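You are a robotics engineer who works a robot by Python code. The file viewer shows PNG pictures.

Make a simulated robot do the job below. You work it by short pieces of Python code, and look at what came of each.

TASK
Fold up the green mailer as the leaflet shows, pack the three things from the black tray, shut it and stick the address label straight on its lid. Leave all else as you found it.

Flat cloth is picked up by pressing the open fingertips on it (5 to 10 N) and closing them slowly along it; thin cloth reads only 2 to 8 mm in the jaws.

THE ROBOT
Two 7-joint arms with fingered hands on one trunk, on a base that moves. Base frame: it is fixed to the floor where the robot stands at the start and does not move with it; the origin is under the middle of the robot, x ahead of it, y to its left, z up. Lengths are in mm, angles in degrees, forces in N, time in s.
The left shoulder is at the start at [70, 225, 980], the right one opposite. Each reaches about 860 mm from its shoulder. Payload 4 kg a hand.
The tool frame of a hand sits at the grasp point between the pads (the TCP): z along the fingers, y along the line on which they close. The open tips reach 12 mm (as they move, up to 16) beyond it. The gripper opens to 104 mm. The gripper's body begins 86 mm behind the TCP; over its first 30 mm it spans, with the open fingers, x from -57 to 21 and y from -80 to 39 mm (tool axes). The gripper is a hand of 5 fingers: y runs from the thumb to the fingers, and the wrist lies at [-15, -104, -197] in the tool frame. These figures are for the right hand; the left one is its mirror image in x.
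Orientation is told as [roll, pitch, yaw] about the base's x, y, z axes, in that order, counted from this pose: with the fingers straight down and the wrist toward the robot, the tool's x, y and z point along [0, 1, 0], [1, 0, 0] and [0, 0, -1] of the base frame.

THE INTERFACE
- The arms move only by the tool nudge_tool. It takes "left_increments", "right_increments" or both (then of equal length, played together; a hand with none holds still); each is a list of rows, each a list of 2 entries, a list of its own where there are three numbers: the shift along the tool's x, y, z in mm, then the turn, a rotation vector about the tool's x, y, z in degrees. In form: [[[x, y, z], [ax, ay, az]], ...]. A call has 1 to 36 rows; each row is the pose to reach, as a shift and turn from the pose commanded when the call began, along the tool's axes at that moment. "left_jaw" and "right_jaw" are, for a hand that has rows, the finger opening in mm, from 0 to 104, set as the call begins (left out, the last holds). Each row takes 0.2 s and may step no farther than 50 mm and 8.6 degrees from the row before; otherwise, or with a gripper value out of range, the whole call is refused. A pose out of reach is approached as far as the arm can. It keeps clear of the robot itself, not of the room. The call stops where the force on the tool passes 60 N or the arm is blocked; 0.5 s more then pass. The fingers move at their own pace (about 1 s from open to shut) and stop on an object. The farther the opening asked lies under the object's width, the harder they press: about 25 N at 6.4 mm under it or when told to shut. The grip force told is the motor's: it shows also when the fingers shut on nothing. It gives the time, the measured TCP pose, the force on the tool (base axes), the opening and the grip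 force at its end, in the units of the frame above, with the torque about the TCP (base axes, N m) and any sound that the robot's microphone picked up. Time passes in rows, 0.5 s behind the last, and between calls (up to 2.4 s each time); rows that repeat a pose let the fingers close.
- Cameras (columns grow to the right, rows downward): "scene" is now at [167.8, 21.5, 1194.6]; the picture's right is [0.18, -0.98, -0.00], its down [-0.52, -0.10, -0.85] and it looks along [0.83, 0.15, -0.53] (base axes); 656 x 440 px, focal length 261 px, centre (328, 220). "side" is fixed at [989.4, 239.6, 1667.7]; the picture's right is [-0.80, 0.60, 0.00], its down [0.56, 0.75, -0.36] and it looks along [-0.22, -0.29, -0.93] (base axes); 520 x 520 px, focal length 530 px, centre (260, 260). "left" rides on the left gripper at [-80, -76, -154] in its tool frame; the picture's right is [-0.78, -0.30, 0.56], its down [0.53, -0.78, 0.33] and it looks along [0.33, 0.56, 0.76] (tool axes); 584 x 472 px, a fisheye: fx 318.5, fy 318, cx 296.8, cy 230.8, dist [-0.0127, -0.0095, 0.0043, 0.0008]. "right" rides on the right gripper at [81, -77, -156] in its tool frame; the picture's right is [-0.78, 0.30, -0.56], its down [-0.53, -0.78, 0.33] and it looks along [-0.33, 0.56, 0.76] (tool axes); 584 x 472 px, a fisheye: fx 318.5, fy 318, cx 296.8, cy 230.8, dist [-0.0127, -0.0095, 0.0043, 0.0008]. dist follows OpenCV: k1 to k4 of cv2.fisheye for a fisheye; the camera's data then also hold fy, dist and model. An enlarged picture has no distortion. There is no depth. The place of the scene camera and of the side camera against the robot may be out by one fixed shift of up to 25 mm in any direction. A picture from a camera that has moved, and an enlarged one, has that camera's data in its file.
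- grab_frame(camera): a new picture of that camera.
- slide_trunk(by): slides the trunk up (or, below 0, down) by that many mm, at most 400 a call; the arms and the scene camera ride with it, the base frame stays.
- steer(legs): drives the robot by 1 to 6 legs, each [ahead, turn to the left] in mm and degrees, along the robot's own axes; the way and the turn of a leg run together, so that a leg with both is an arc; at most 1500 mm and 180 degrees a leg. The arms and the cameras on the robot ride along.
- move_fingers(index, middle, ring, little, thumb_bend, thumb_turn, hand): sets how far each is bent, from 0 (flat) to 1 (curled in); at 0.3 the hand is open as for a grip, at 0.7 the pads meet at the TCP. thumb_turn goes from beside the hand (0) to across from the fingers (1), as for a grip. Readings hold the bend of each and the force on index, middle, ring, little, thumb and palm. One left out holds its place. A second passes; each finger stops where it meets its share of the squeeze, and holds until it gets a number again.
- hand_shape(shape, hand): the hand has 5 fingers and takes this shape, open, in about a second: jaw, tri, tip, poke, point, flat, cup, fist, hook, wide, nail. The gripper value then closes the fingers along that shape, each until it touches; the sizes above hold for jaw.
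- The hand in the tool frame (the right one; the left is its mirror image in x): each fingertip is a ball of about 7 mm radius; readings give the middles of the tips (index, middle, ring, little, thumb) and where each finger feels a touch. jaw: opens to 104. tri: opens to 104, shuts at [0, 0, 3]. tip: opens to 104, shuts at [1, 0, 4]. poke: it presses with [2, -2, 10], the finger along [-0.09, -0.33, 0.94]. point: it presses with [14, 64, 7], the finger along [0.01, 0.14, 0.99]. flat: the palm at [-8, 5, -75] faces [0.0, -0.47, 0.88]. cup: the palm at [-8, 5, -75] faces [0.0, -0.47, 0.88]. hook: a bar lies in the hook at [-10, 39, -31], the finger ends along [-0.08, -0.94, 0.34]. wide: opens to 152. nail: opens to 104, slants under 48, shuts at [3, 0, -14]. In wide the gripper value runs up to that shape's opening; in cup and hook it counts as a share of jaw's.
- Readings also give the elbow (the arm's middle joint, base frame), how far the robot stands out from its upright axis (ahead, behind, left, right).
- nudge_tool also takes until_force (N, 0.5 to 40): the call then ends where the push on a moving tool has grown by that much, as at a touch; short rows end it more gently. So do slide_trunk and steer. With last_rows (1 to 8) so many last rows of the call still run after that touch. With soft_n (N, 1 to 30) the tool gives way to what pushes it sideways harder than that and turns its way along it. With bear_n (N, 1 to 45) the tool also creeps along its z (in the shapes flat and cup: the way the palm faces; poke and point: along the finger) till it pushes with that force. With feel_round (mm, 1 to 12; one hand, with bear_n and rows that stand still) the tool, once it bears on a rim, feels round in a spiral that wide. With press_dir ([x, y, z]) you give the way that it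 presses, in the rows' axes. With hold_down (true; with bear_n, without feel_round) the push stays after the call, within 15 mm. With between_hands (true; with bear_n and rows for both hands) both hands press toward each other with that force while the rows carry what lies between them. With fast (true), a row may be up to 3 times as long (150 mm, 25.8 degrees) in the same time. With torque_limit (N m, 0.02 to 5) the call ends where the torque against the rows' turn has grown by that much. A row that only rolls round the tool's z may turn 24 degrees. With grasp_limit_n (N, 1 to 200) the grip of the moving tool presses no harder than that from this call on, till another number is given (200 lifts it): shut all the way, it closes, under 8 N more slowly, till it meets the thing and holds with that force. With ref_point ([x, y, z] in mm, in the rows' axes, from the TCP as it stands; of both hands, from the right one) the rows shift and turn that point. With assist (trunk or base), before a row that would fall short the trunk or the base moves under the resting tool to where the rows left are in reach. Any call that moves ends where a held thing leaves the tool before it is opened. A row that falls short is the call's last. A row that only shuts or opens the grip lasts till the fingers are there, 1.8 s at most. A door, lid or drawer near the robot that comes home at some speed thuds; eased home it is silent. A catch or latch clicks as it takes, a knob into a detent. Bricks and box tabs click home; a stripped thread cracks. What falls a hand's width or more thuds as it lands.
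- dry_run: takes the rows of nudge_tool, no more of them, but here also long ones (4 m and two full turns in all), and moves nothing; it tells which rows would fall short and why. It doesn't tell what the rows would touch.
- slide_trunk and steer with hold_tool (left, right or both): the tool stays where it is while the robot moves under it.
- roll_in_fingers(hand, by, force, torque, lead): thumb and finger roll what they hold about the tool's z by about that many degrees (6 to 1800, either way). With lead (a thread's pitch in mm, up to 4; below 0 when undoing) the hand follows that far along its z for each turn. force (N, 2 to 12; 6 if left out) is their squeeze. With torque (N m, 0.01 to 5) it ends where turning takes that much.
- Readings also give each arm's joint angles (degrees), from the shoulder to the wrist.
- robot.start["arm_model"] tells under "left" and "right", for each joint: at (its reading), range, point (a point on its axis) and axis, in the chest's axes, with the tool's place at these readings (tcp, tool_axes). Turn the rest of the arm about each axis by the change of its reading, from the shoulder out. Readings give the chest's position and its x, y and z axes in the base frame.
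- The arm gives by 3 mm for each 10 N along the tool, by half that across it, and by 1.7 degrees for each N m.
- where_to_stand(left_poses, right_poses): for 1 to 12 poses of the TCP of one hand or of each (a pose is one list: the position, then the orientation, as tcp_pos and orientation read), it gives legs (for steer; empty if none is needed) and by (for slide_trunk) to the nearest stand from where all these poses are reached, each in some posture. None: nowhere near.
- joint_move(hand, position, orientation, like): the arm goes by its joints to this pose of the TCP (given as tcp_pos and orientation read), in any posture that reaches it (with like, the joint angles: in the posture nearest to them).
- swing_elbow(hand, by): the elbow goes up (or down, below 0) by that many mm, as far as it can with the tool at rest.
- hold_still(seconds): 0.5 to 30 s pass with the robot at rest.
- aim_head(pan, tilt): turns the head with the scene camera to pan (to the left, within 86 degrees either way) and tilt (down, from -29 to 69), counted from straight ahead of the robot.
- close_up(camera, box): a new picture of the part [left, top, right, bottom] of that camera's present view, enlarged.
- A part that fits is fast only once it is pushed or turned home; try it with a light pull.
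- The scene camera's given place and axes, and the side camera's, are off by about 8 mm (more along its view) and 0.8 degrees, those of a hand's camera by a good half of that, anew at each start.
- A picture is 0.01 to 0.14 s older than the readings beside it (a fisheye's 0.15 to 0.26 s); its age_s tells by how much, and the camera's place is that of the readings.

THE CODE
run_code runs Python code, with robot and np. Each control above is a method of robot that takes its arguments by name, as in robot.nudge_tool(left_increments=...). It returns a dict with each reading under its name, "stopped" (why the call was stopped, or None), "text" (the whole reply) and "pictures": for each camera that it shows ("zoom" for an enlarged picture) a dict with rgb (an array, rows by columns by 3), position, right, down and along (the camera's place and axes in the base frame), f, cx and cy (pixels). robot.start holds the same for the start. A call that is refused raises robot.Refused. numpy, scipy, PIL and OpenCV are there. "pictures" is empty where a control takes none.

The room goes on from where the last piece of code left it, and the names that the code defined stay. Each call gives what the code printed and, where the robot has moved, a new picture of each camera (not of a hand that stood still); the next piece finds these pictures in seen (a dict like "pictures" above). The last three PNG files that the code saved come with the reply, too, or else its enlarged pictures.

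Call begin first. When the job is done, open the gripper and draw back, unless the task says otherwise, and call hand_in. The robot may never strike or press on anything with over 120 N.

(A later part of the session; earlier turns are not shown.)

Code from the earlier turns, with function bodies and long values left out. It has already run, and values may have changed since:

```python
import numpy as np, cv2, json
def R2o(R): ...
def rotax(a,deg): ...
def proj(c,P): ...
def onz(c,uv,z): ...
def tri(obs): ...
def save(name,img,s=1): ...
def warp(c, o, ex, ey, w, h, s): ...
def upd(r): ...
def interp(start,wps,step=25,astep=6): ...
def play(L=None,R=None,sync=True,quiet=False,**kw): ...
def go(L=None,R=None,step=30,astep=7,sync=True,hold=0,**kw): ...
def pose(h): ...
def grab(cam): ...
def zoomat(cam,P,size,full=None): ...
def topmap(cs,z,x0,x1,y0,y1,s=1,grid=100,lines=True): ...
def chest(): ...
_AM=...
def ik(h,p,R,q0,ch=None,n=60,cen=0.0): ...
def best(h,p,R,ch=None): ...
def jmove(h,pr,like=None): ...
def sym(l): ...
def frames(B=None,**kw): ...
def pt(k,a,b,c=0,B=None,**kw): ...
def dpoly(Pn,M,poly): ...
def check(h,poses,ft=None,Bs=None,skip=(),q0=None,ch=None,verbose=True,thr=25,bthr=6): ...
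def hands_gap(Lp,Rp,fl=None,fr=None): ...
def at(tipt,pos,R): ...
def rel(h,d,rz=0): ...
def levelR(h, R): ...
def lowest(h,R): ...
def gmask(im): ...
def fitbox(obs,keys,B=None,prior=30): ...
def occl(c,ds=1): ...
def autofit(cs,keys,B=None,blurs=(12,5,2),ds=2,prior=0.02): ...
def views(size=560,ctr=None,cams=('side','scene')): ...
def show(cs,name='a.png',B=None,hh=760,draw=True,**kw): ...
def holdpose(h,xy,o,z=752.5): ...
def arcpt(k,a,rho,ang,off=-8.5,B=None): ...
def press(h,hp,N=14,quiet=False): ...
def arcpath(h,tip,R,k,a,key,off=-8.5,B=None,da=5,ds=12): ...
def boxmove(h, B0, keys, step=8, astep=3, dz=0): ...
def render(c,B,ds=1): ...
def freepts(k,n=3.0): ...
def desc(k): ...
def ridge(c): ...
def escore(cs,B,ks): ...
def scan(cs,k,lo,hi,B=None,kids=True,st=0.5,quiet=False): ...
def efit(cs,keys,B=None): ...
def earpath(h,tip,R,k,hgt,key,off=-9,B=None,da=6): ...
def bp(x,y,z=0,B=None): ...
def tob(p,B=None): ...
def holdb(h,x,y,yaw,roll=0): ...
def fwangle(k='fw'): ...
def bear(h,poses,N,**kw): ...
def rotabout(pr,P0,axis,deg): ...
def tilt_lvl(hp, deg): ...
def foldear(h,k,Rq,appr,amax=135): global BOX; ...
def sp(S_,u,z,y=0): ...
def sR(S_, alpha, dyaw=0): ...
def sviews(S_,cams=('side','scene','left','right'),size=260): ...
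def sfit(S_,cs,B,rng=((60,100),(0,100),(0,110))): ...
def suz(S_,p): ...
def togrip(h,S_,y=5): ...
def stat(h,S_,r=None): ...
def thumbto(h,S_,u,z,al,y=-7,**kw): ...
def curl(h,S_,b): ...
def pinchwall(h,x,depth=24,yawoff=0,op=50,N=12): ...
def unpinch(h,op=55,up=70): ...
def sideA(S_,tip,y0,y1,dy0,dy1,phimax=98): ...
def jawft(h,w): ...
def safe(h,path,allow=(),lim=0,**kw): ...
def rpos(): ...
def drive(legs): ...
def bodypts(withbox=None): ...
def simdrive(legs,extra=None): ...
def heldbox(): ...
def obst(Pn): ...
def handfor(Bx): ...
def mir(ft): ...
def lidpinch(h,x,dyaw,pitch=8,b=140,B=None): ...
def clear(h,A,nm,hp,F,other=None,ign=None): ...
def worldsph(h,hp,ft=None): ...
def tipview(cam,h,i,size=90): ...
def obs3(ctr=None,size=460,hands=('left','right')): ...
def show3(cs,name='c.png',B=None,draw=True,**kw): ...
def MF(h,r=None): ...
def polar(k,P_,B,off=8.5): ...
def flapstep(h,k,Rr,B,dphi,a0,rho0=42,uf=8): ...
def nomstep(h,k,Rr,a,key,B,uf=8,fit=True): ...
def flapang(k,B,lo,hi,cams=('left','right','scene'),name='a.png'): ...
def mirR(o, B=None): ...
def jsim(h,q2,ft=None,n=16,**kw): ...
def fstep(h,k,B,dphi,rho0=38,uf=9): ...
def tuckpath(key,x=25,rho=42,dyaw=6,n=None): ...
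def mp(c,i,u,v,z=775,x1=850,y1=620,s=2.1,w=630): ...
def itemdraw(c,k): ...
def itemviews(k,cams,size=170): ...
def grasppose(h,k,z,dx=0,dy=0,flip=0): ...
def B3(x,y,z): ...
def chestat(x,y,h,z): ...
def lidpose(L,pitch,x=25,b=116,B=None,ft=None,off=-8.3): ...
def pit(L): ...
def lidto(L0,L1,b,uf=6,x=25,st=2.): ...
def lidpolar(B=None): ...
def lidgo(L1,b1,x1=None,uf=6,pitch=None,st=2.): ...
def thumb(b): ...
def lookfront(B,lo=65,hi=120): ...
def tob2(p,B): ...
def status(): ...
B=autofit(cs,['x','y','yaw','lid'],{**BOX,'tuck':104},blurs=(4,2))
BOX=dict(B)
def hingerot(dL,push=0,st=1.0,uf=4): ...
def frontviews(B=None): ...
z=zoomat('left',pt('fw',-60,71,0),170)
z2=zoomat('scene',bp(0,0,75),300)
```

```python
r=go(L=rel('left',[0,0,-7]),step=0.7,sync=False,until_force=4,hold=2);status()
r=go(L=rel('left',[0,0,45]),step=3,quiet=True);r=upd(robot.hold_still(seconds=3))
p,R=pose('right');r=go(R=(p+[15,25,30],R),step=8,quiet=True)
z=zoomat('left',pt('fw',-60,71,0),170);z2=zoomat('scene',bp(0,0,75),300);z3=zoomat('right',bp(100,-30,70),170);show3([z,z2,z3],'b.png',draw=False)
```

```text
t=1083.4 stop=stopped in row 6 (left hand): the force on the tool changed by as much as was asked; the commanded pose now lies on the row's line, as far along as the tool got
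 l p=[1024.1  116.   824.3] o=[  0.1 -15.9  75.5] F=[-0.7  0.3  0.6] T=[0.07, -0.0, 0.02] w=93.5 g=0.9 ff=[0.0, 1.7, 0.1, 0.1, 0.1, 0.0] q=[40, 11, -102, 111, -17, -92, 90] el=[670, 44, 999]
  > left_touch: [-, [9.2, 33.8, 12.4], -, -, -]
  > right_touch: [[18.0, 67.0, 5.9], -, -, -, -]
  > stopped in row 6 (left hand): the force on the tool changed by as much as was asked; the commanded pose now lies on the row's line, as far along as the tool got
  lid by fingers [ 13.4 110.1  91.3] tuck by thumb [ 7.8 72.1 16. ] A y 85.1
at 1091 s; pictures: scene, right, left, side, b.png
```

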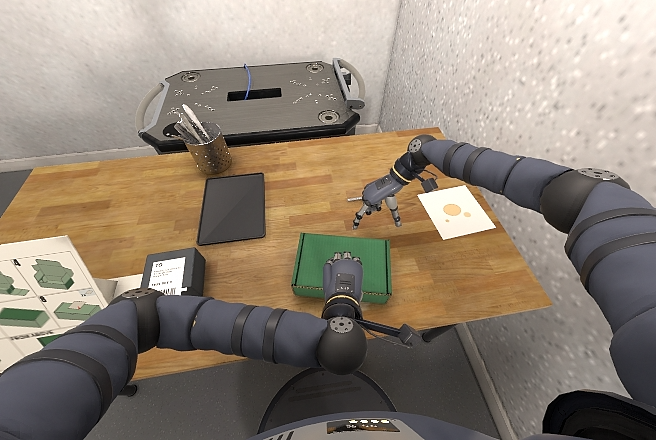

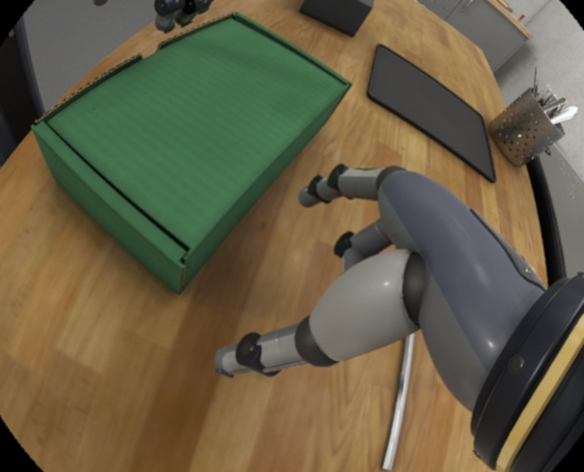

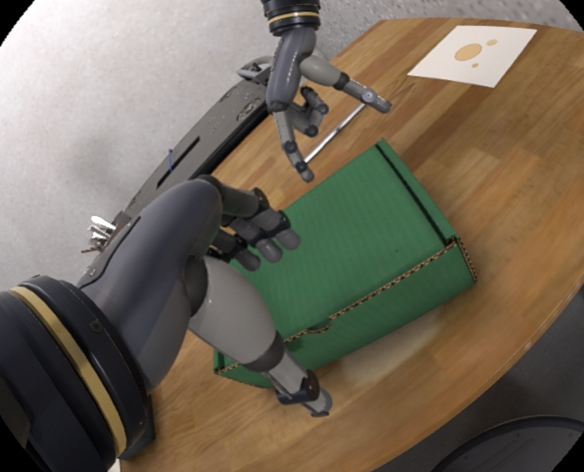

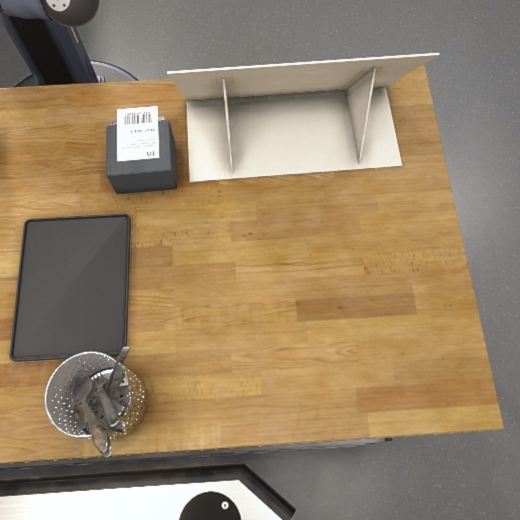

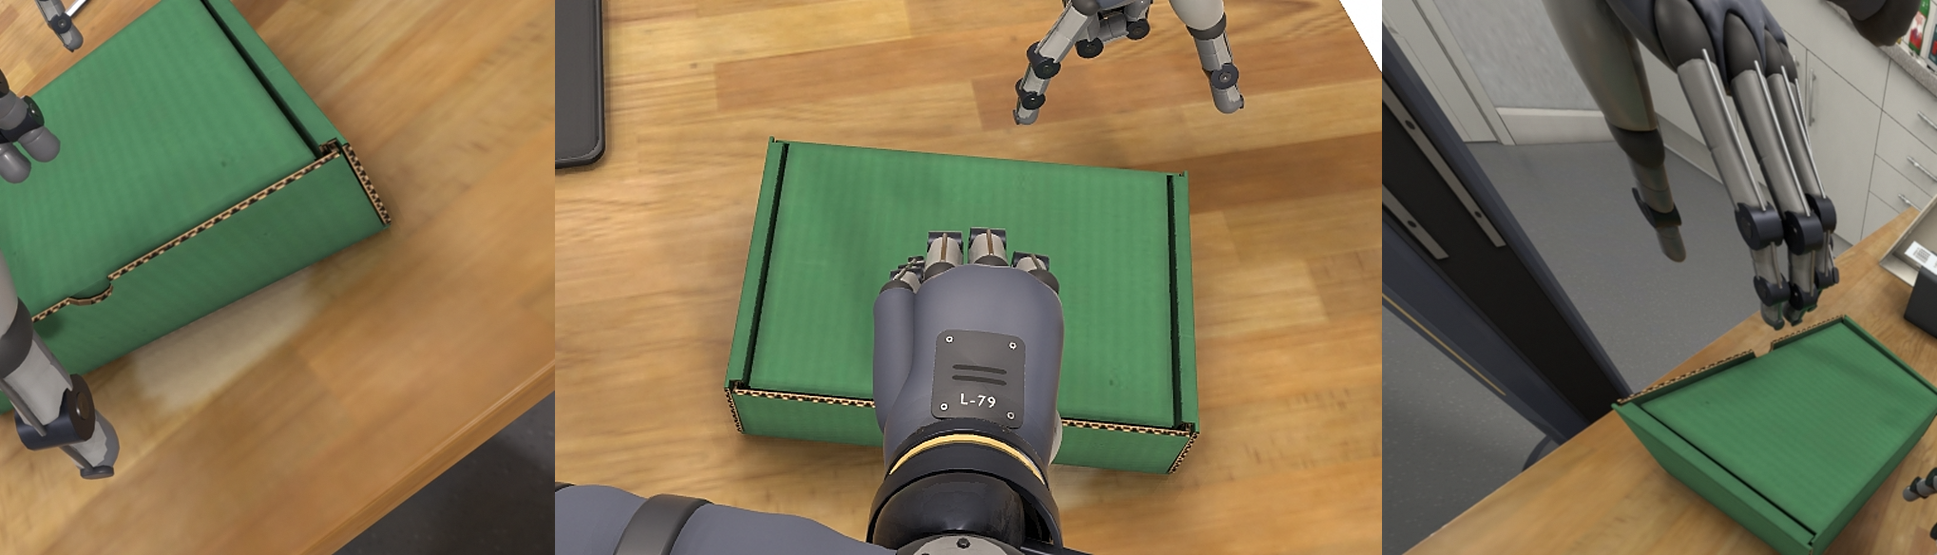

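```python
BOX.update(lid=91,tuck=88)
print(BOX)
import inspect
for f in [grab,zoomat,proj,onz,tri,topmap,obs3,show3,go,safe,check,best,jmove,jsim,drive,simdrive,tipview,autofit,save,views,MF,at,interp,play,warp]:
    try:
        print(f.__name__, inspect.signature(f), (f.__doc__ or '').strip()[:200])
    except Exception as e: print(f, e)
```

```text
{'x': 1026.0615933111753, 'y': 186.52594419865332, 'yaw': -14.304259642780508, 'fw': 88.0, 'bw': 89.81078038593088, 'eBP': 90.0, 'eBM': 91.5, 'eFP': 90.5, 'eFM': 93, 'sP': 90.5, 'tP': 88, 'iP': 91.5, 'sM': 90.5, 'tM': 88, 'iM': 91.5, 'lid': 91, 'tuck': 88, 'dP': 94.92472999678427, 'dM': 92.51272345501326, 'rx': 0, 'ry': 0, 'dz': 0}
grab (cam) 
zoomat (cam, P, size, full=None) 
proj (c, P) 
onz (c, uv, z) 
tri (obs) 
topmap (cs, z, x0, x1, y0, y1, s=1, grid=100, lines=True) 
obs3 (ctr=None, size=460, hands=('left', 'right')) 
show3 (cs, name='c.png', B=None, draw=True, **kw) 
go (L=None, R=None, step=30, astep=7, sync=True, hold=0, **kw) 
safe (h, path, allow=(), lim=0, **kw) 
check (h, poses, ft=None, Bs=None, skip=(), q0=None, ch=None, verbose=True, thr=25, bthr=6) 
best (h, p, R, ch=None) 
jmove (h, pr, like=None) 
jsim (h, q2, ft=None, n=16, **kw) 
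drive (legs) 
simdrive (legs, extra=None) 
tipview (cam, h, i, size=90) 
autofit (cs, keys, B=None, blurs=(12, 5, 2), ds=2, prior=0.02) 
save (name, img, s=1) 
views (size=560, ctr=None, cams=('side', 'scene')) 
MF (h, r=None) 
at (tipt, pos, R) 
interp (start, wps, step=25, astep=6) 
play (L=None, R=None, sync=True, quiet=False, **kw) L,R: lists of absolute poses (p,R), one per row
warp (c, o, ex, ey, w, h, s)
at 1091 s; pictures: none, as the robot has not moved
```

```python
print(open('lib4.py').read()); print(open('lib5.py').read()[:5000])
cs_=grab('scene'); cd_=grab('side')
save('a.png',cs_['rgb'],2); save('b.png',cd_['rgb'],2)
z1=zoomat('side',[595,170,830],300); z2=zoomat('scene',[595,170,830],300)
show([z1,z2],'c.png',draw=False)
```

```text
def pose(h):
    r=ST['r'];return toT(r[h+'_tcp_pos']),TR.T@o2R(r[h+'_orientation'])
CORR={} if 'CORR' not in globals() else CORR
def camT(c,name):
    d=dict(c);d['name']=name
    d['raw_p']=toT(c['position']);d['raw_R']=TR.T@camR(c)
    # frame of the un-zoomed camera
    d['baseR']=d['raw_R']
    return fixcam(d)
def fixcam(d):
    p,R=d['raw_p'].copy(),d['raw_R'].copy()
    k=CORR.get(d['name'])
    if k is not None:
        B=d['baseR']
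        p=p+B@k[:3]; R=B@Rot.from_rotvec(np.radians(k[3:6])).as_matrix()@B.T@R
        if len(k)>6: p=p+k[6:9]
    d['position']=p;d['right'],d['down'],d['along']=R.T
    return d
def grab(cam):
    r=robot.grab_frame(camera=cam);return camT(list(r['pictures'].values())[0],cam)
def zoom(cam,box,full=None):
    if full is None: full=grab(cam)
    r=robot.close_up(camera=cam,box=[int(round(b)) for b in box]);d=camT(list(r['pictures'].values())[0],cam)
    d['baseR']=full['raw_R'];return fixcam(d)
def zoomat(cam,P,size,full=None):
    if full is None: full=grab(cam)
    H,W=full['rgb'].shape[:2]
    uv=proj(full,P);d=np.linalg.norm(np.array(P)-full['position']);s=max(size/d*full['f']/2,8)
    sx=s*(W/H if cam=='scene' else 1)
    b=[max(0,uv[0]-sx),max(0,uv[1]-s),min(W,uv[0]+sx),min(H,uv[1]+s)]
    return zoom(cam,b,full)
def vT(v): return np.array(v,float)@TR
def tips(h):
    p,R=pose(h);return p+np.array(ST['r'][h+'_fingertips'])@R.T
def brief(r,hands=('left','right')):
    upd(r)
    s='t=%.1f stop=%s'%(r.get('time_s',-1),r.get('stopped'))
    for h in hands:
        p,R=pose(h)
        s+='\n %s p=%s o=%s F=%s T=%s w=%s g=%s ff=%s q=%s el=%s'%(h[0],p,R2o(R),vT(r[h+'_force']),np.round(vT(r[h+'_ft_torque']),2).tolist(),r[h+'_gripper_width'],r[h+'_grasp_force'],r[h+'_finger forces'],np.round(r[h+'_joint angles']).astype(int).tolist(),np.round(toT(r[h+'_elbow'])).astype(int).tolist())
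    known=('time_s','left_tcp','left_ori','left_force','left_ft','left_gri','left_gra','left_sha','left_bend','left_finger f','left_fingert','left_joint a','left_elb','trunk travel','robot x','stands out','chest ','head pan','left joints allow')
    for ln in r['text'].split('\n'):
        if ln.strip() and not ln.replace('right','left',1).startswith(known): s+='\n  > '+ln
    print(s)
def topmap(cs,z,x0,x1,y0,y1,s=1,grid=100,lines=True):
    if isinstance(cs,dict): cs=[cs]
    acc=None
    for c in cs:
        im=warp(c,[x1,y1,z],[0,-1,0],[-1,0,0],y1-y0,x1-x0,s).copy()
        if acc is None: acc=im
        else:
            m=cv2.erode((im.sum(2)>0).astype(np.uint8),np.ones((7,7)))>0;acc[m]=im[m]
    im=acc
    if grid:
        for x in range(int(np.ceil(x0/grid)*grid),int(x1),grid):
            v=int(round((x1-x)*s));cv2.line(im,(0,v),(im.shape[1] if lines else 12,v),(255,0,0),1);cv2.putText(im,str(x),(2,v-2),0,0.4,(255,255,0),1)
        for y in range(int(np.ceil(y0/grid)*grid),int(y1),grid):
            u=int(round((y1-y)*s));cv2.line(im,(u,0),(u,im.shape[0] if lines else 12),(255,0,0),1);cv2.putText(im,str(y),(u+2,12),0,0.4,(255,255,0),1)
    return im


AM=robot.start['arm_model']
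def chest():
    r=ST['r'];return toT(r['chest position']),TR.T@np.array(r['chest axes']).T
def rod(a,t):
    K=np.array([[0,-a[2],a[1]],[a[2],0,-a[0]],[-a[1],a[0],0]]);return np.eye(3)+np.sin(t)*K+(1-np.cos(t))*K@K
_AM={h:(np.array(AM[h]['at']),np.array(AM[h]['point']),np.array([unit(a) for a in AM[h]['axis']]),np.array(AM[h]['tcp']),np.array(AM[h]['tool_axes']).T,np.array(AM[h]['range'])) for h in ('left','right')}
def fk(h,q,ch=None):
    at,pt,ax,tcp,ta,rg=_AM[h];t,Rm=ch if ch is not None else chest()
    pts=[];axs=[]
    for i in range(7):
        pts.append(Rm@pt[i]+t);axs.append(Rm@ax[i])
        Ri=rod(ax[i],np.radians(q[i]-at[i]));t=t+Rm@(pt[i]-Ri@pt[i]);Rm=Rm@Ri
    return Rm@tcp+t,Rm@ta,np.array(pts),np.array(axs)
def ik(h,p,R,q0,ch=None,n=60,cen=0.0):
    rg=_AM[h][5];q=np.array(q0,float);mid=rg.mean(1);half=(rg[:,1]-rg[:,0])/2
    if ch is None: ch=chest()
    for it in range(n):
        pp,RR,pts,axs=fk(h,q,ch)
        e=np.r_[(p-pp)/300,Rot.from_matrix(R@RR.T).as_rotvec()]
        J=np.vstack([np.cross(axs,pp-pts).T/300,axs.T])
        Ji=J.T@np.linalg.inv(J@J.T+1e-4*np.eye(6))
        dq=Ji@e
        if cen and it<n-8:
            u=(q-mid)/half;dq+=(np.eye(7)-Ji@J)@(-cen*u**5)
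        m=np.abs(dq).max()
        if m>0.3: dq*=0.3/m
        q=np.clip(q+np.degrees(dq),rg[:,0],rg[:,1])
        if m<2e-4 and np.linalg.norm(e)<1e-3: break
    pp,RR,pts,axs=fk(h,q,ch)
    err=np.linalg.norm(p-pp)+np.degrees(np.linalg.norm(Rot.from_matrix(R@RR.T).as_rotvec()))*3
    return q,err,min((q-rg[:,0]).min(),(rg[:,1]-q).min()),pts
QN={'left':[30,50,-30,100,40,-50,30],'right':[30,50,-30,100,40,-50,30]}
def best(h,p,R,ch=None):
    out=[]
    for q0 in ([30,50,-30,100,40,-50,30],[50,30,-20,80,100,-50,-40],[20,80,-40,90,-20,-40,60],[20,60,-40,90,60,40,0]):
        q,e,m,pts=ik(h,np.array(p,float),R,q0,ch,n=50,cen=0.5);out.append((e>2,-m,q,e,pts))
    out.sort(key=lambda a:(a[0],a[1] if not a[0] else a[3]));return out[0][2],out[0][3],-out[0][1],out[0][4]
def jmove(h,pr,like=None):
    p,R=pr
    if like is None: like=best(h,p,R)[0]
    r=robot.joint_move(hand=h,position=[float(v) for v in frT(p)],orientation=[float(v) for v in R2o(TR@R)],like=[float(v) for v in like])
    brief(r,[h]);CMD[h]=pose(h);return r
at 1091 s; pictures: a.png, b.png, c.png
```

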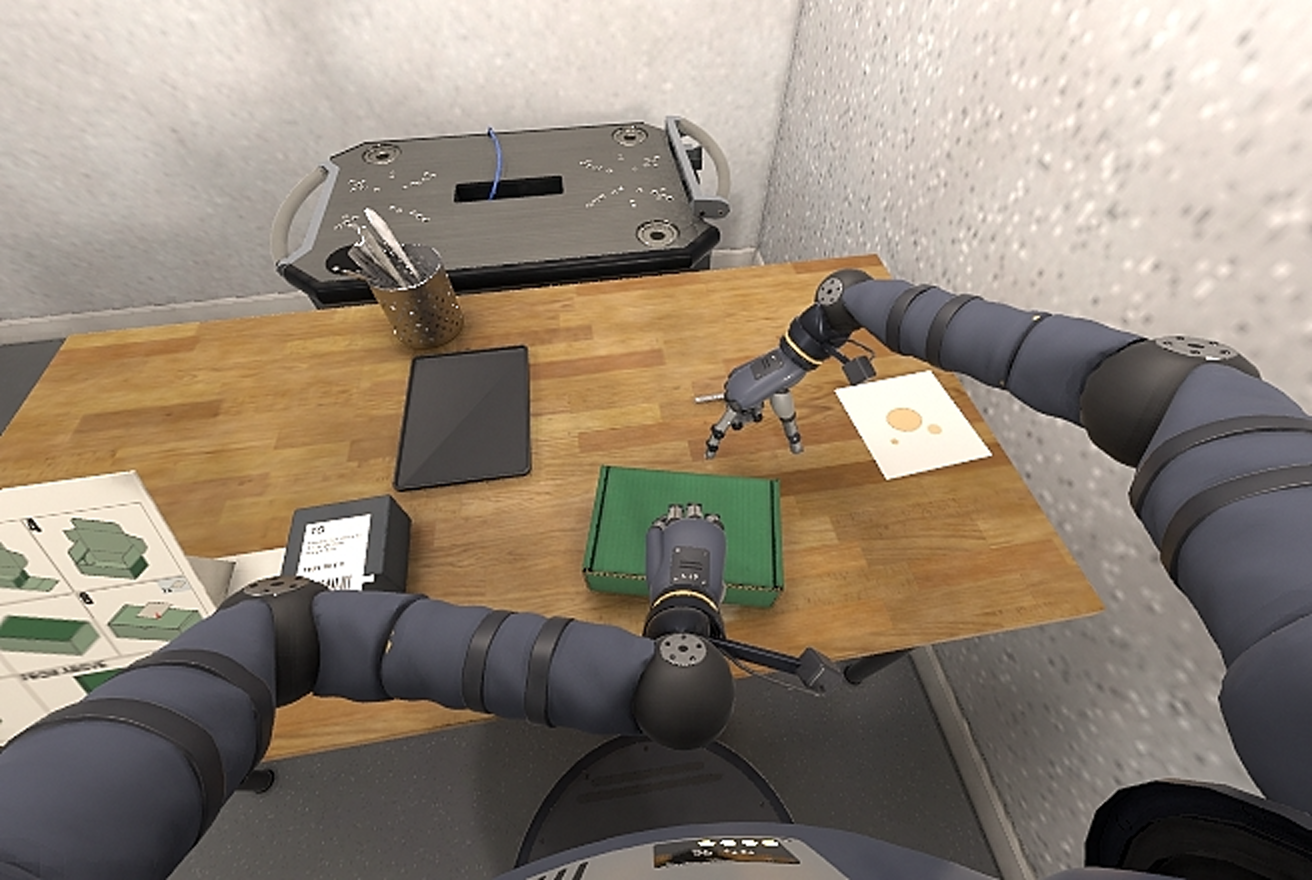

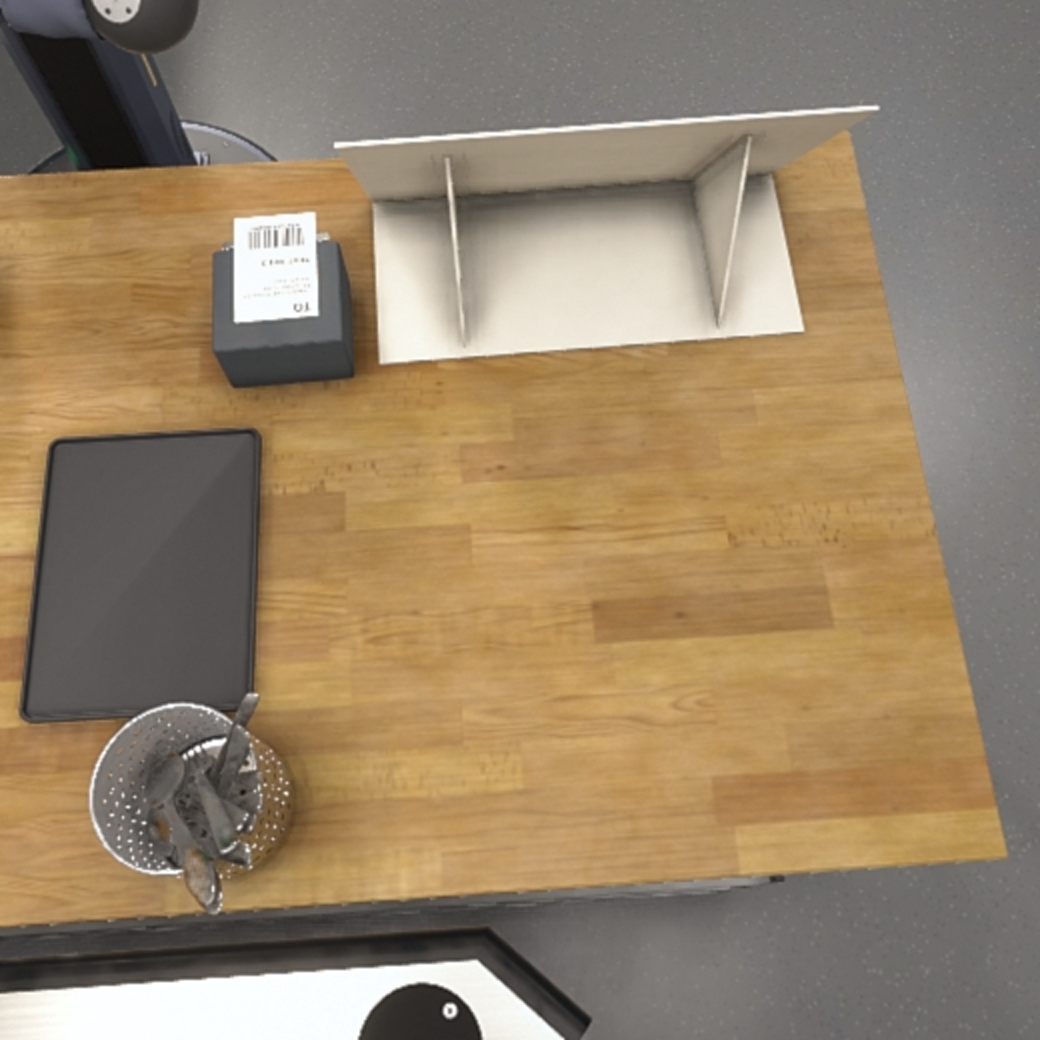

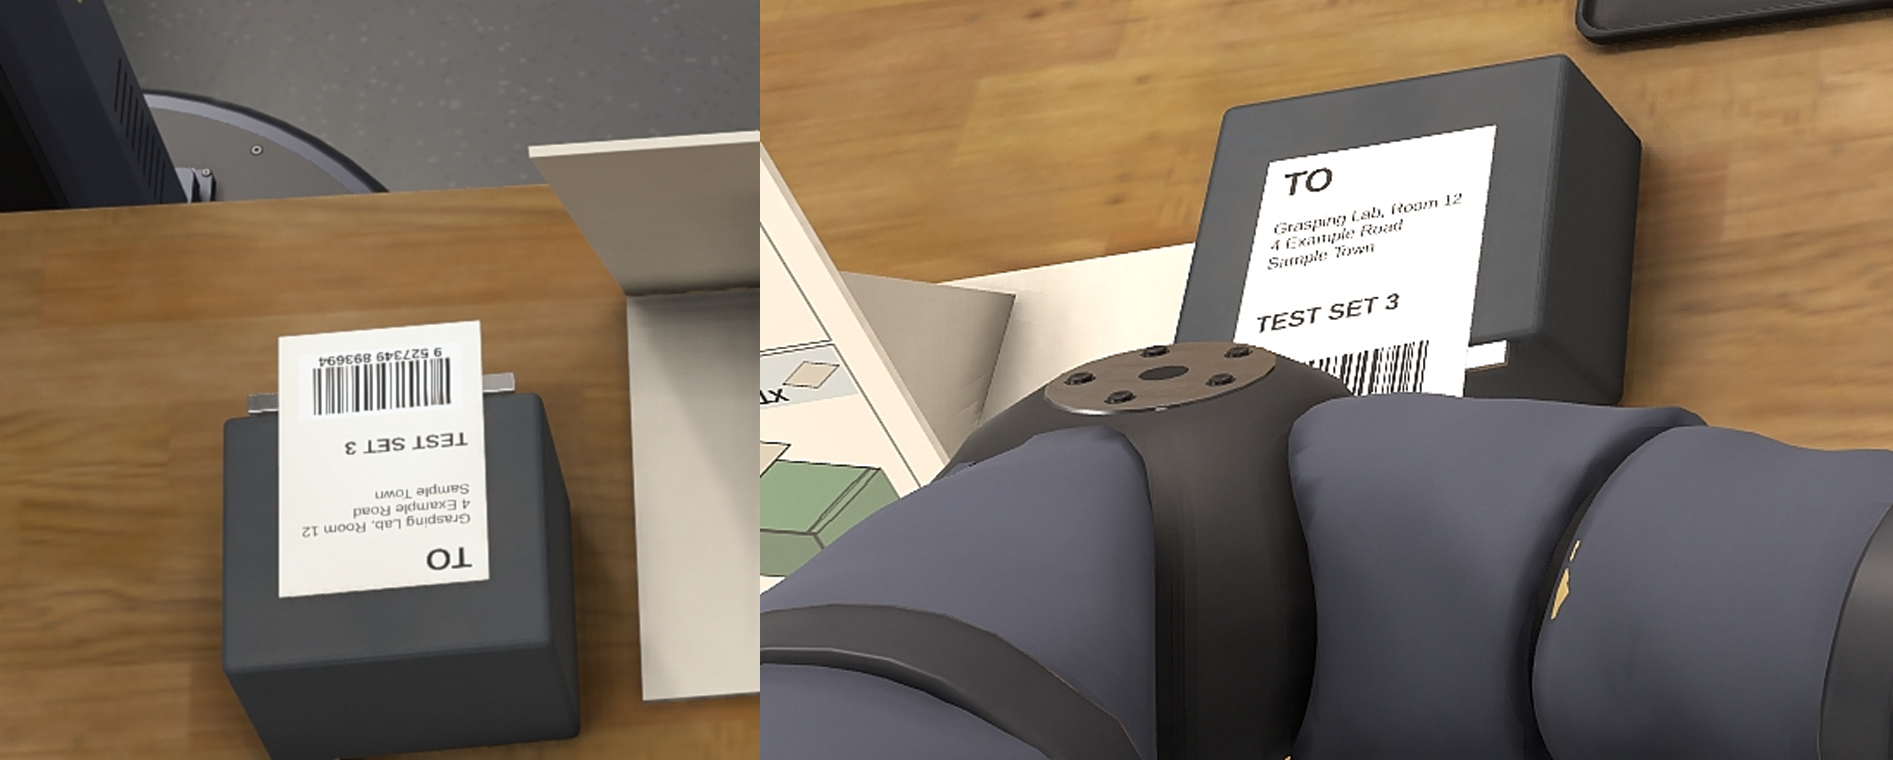

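```python
s1=760/z1['rgb'].shape[0]; s2=760/z2['rgb'].shape[0]
def u1(u,v): return (u/s1,v/s1)
def u2(u,v): return ((u-760)/s2,v/s2)
print(z1['rgb'].shape,z2['rgb'].shape)
for nm,a,b in (('TOleft',(489,579),(1269,161)),('TOright',(279,597),(1496,125)),('disp back right top',(224,672),(1565,55)),('disp back left top',(548,643),(1225,108)),('disp front right top',(224,421),(1536,333)),('bar right front',(247,395),(1507,362))):
    print(nm,tri([(z1,u1(*a)),(z2,u2(*b))]))
for z in (840,850):
    print(z,[onz(z1,u1(*a),z) for a in ((278,337),(480,320),(489,579),(279,597))])
print(chest())
```

```text
(520, 520, 3) (440, 656, 3)
TOleft (array([555.4, 256.3, 824.8]), array([1.4, 1.4]))
TOright (array([631.8, 259.1, 824.3]), array([1.3, 1.3]))
disp back right top (array([651. , 286.8, 820.8]), array([0.8, 0.8]))
disp back left top (array([533.9, 282.3, 821.9]), array([0.9, 0.9]))
disp front right top (array([655.8, 179.6, 821.5]), array([0.9, 0.9]))
bar right front (array([647.8, 169.9, 822.9]), array([1.6, 1.6]))
840 [array([631.1, 156.3, 840. ]), array([556.1, 153. , 840. ]), array([551.5, 265. , 840. ]), array([626.4, 268.2, 840. ])]
850 [array([628.3, 163.9, 850. ]), array([554.2, 160.6, 850. ]), array([549.7, 271.3, 850. ]), array([623.6, 274.4, 850. ])]
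(array([ 936.2, -236.9, 1254.6]), array([[ 0., -1.,  0.],
       [ 1.,  0.,  0.],
       [-0.,  0.,  1.]]))
at 1091 s; pictures: none, as the robot has not moved
```

```python
for z in (822,824.5):
    C=np.array([onz(z1,u1(*a),z) for a in ((278,337),(480,320),(489,579),(279,597))]);print(z,C,np.linalg.norm(C-np.roll(C,1,0),axis=1))
print([onz(z1,u1(*a),823) for a in ((247,395),(247,412),(513,373),(514,388),(224,421),(543,396))])
cs=obs3(bp(0,0,70),420)
B=autofit(cs,['x','y','yaw'])
show3(cs,'c.png',B)
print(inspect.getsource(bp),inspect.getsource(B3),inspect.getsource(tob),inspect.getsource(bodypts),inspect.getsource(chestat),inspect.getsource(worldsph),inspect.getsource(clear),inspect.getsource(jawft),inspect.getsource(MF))
```

```text
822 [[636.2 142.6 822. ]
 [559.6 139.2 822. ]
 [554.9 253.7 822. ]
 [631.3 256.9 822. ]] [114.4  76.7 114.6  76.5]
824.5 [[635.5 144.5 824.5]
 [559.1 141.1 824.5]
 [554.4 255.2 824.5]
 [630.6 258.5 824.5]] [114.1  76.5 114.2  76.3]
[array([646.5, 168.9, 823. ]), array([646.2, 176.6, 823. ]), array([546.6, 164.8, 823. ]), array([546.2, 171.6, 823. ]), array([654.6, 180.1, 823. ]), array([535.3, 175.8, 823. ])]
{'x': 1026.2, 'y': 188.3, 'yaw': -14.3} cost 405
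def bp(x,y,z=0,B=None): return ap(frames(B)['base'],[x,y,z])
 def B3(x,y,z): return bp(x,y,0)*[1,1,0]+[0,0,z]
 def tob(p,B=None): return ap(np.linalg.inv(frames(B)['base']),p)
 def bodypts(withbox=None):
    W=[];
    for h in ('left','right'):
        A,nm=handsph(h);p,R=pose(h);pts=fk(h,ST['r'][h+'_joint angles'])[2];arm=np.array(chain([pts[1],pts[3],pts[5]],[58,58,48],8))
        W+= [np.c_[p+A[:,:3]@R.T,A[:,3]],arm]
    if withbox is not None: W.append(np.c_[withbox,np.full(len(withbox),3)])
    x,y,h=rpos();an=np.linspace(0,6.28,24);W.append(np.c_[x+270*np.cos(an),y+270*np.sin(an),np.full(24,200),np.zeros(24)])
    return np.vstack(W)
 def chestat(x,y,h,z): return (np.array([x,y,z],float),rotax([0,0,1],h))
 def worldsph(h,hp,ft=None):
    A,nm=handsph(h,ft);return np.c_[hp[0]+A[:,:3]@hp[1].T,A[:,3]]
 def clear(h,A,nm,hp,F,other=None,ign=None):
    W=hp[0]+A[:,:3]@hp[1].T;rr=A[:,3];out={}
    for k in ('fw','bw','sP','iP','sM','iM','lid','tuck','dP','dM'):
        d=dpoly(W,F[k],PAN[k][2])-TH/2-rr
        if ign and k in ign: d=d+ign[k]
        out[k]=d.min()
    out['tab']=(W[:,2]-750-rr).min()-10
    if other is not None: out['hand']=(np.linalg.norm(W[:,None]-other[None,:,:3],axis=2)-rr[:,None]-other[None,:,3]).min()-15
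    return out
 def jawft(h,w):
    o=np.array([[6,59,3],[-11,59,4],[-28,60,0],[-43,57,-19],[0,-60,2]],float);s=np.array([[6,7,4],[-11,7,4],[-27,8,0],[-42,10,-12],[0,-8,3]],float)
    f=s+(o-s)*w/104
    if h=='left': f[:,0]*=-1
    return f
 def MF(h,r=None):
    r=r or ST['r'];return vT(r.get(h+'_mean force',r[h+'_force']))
at 1091 s; pictures: c.png
```

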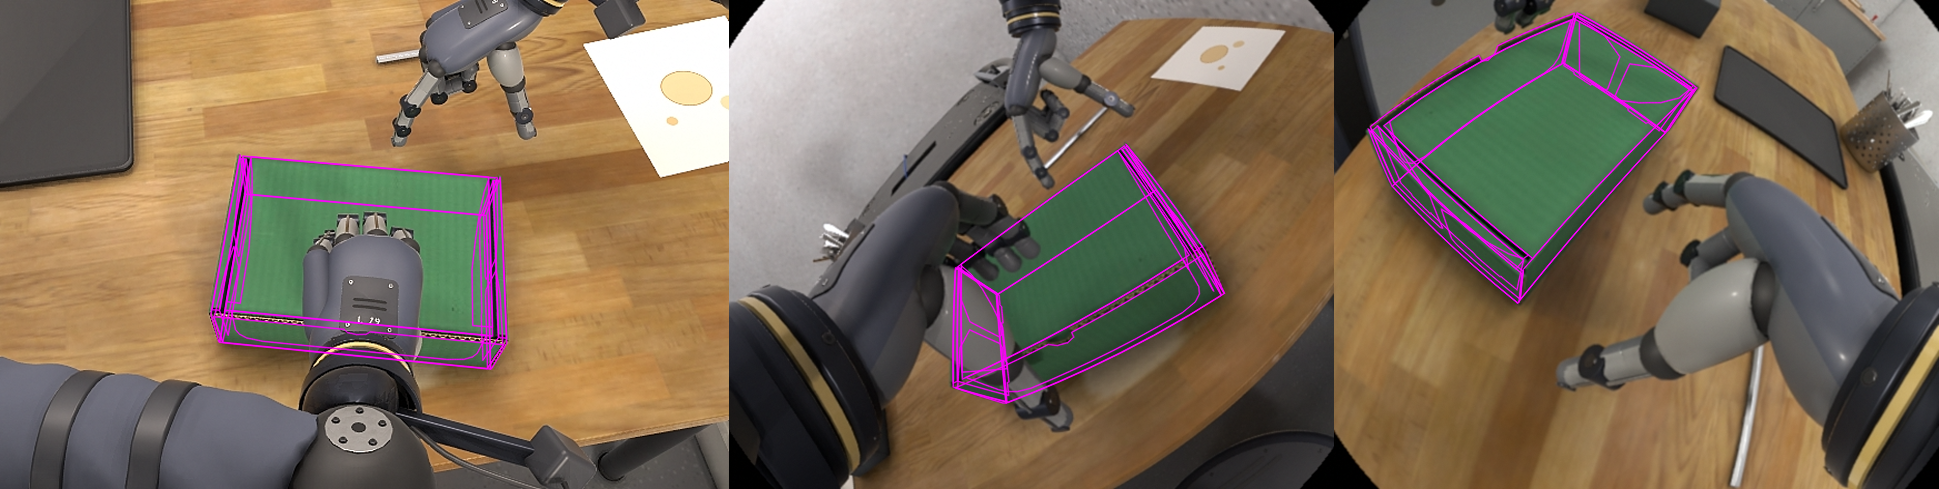

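```python
BOX.update(x=1026.2,y=187.5,yaw=-14.3)
print(_AM['left'][5].T,_AM['right'][5].T)
def Rup(yaw,tilt):
    # palm up: z_tool along heading yaw, tilted down by tilt; y_tool down
    z=np.array([np.cos(np.radians(yaw))*np.cos(np.radians(tilt)),np.sin(np.radians(yaw))*np.cos(np.radians(tilt)),-np.sin(np.radians(tilt))])
    x=np.array([np.sin(np.radians(yaw)),-np.cos(np.radians(yaw)),0]);y=np.cross(z,x)
    return np.array([x,y,z]).T
def Rdn(yaw,tilt): return Rup(yaw,tilt)@np.diag([-1,-1,1.])
print(Rup(90,0),R2o(Rdn(90,10)))
def best2(h,p,R,ch=None,n=10):
    rg=_AM[h][5];rs=np.random.RandomState(1);out=[]
    for i in range(n):
        q0=rg[:,0]+(rg[:,1]-rg[:,0])*(0.15+0.7*rs.rand(7)); q0[:4]=np.array([30,45,-20,90])+rs.randn(4)*20
        q,e,m,pts=ik(h,np.array(p,float),R,q0,ch,n=60,cen=0.5);out.append((e>2,-m,q,e,pts))
    out.sort(key=lambda a:(a[0],a[1] if not a[0] else a[3]));return out[0][2],out[0][3],-out[0][1],out[0][4]
Pg=np.array([597,152,824.]);Pp=B3(20,-48,846)
for h,xs in (('left',(937,)),('right',(937,700))):
  for x in xs:
    for y in (-300,-450):
      for cz in (1100,1250):
        ch=chestat(x,y,89,cz)
        for nm,Rf in (('up',Rup),('dn',Rdn)):
            a=best2(h,Pg,Rf(92,5 if nm=='up' else 15),ch,6);b=best2(h,Pp,Rf(76,15),ch,6)
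            print(h,x,y,cz,nm,'grasp e%.0f m%.0f'%(a[1],a[2]),np.round(a[0]).astype(int),'| place e%.0f m%.0f'%(b[1],b[2]),np.round(b[0]).astype(int))
```

```text
[[ -66.  -23. -147.    2. -164. -115. -172.]
 [ 170.  147.  147.  144.  164.  115.  172.]] [[ -66.  -23. -147.    2. -164. -115. -172.]
 [ 170.  147.  147.  144.  164.  115.  172.]]
[[ 1.  0.  0.]
 [-0. -0.  1.]
 [ 0. -1. -0.]] [  0. -80.  90.]
left 937 -300 1100 up grasp e0 m5 [ -5 -14  32 139  16 -86 151] | place e0 m24 [  86    1 -106  117   42  -89  -71]
left 937 -300 1100 dn grasp e0 m30 [-10  69 -47 114 -93 -76 138] | place e0 m35 [ 13  12 -74 104 -96 -63  95]
left 937 -300 1250 up grasp e0 m28 [  8  69 -62 116 -19 -47 -85] | place e0 m28 [ 41   7 -92 101   3 -87 -98]
left 937 -300 1250 dn grasp e0 m48 [-18  33 -21  80  46  62 -15] | place e0 m30 [  15    7  -83   72 -105  -76  122]
left 937 -450 1100 up grasp e0 m31 [  53   69  -75  113   24  -51 -111] | place e0 m30 [ 78   7 -95  93  40 -76 -99]
left 937 -450 1100 dn grasp e0 m50 [ -3  34 -11  94  59  31 -29] | place e0 m32 [ 31   9 -70  85 -86 -57 107]
left 937 -450 1250 up grasp e0 m50 [ 38  57 -76  94   2 -39 -98] | place e0 m27 [  54    4  -90   78   19  -67 -106]
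left 937 -450 1250 dn grasp e0 m49 [  7  26 -24  57  41  55  -8] | place e0 m21 [ 31  -2 -83  47 -96 -70 138]
right 937 -300 1100 up grasp e307 m0 [ 49 -23 -88  54   0 -95 -93] | place e0 m13 [  93   17 -115  131 -133   95  133]
right 937 -300 1100 dn grasp e218 m0 [ 24 -23 -85  40 -93 -84 104] | place e0 m30 [  -3   20  -58  114 -103  -72   91]
right 937 -300 1250 up grasp e306 m0 [ 29 -23 -85  39 -22 -78 -92] | place e0 m22 [  11   17  -59  115  -18  -93 -109]
right 937 -300 1250 dn grasp e339 m5 [  18  -18  -85   19 -100  -88  121] | place e0 m31 [-10   8 -45  82  55  72 -58]
right 937 -450 1100 up grasp e333 m0 [  73  -23 -106   37 -143   74   92] | place e0 m31 [  90   21 -109  105 -133   80  107]
right 937 -450 1100 dn grasp e307 m0 [ 37 -23 -62  25  78  72 -67] | place e0 m38 [ 18  15 -54  95 -89 -67  96]
right 937 -450 1250 up grasp e389 m0 [  34  -23   11    2  -17    6 -172] | place e0 m35 [ 53  20 -87  90  17 -80 -88]
right 937 -450 1250 dn grasp e347 m0 [ 29 -23 -46   6  40  76 -50] | place e0 m32 [ 21   9 -65  61 -96 -78 124]
right 700 -300 1100 up grasp e0 m15 [  74   -7 -107  105   26 -100  -67] | place e0 m1 [   5  -20   23  143  -10 -101  157]
right 700 -300 1100 dn grasp e0 m25 [ 13   2 -75  91 -99 -73  94] | place e0 m23 [-17  58 -36 121 -90 -74 121]
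right 700 -300 1250 up grasp e0 m20 [  23   -3  -79   86  -25  -82 -101] | place e0 m20 [ 17  65 -63 124   4 -65 -93]
right 700 -300 1250 dn grasp e0 m17 [  14   -6  -81   53 -104  -84  123] | place e0 m45 [-21  28 -20  89  54  61 -32]
right 700 -450 1100 up grasp e0 m20 [ 66  -3 -90  82  18 -83 -93] | place e0 m30 [  65   61  -79  114   39  -71 -107]
right 700 -450 1100 dn grasp e0 m20 [ 33  -3 -73  69 -86 -68 107] | place e0 m43 [  7  44 -35 101 -85 -54 119]
right 700 -450 1250 up grasp e0 m15 [ 45  -8 -84  61  -4 -66 -96] | place e0 m45 [  45   53  -76   99   21  -58 -102]
right 700 -450 1250 dn grasp e27 m3 [ 28 -20 -57  19  59  74 -36] | place e0 m44 [  3  21 -22  69  52  52 -29]
at 1091 s; pictures: none, as the robot has not moved
```

```python
pl,Rl=pose('left');pr,Rr=pose('right')
Lw=[(pl+[0,0,70],Rl)];Rw=[(pr+[10,10,50],Rr),(pr+[30,-10,130],Rr)]
safe('left',interp(pose('left'),Lw));safe('right',interp(pose('right'),Rw))
r=go(L=Lw,R=Rw,step=25)
simdrive([[-170,0]])
```

```text
left rows 3 min joint margin 19 at 2 [9, 2, -67, 125, -33, -92, 43] ik err 0.0 at 0
  
right rows 7 min joint margin 31 at 6 [64, 44, -65, 74, 106, -84, -60] ik err 0.0 at 0
  
t=1093.2 stop=None
 l p=[1024.8  114.4  937.9] o=[  0.2 -15.8  75.5] F=[-0.1  0.2  0.2] T=[0.0, 0.0, 0.03] w=93.5 g=0.2 ff=[0.0, 0.0, 0.0, 0.1, 0.0, 0.0] q=[45, 8, -92, 125, -8, -107, 80] el=[695, 73, 1019]
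 r p=[1171.1  288.1  950.8] o=[ 12.3   3.3 177.9] F=[-0.4  0.1  0.2] T=[-0.02, 0.01, 0.01] w=103.2 g=0.0 ff=[0.0, 0.1, 0.0, 0.1, 0.1, 0.1] q=[78, 46, -90, 74, 120, -74, -64] el=[1392, 62, 1203]
end [ 934. -411.   89.] {'table': 166, 'leaf': 178, 'printer': 117, 'wall': 181}
at 1093 s; pictures: scene, right, left, side
```

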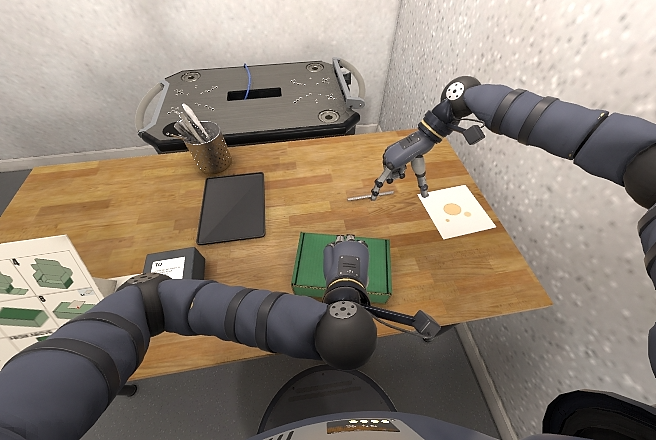

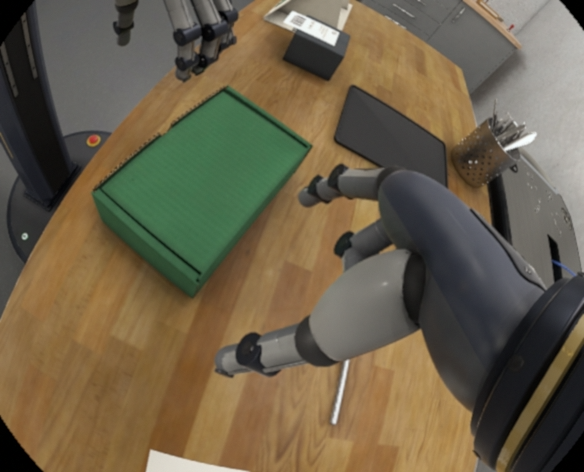

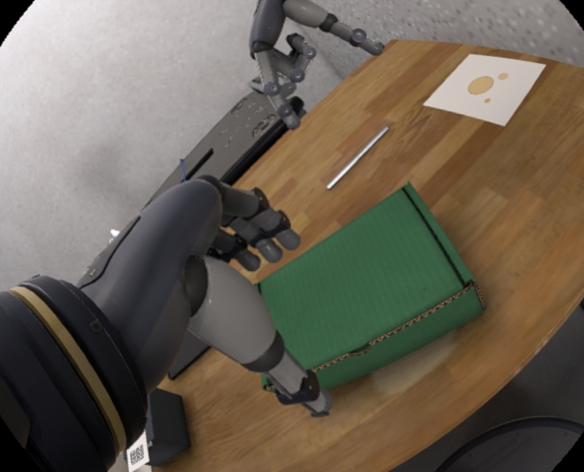

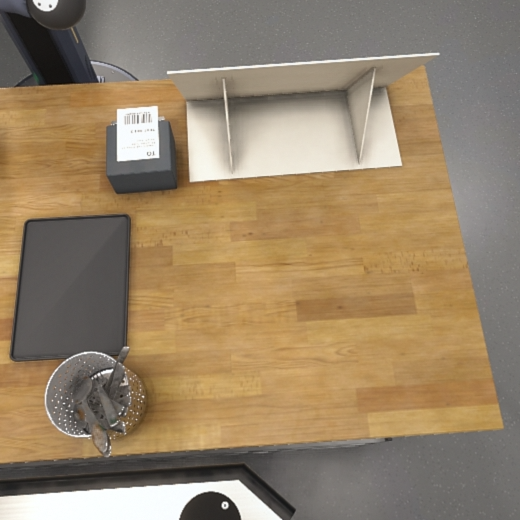

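```python
a=zoomat('left',bp(0,-20,60),300);b=zoomat('right',bp(0,-20,60),300)
show([a,b],'a.png',hh=900,draw=False)
cs=obs3(bp(0,0,70),420)
B=autofit(cs,['x','y','yaw']);B=efit(cs,['x','y','yaw'],B)
r=drive([[-170,0]])
```

```text
{'x': 1025.8, 'y': 188.0, 'yaw': -14.1} cost 264
{'x': 1021.5, 'y': 193.9, 'yaw': -14.5}
stop None at [ 931.7 -407.3   89.3] w 93.5 103.2 F [-0.4  0.   0.1] [-0.4 -0.5  0.2] []
at 1095 s; pictures: scene, right, left, side, a.png
```

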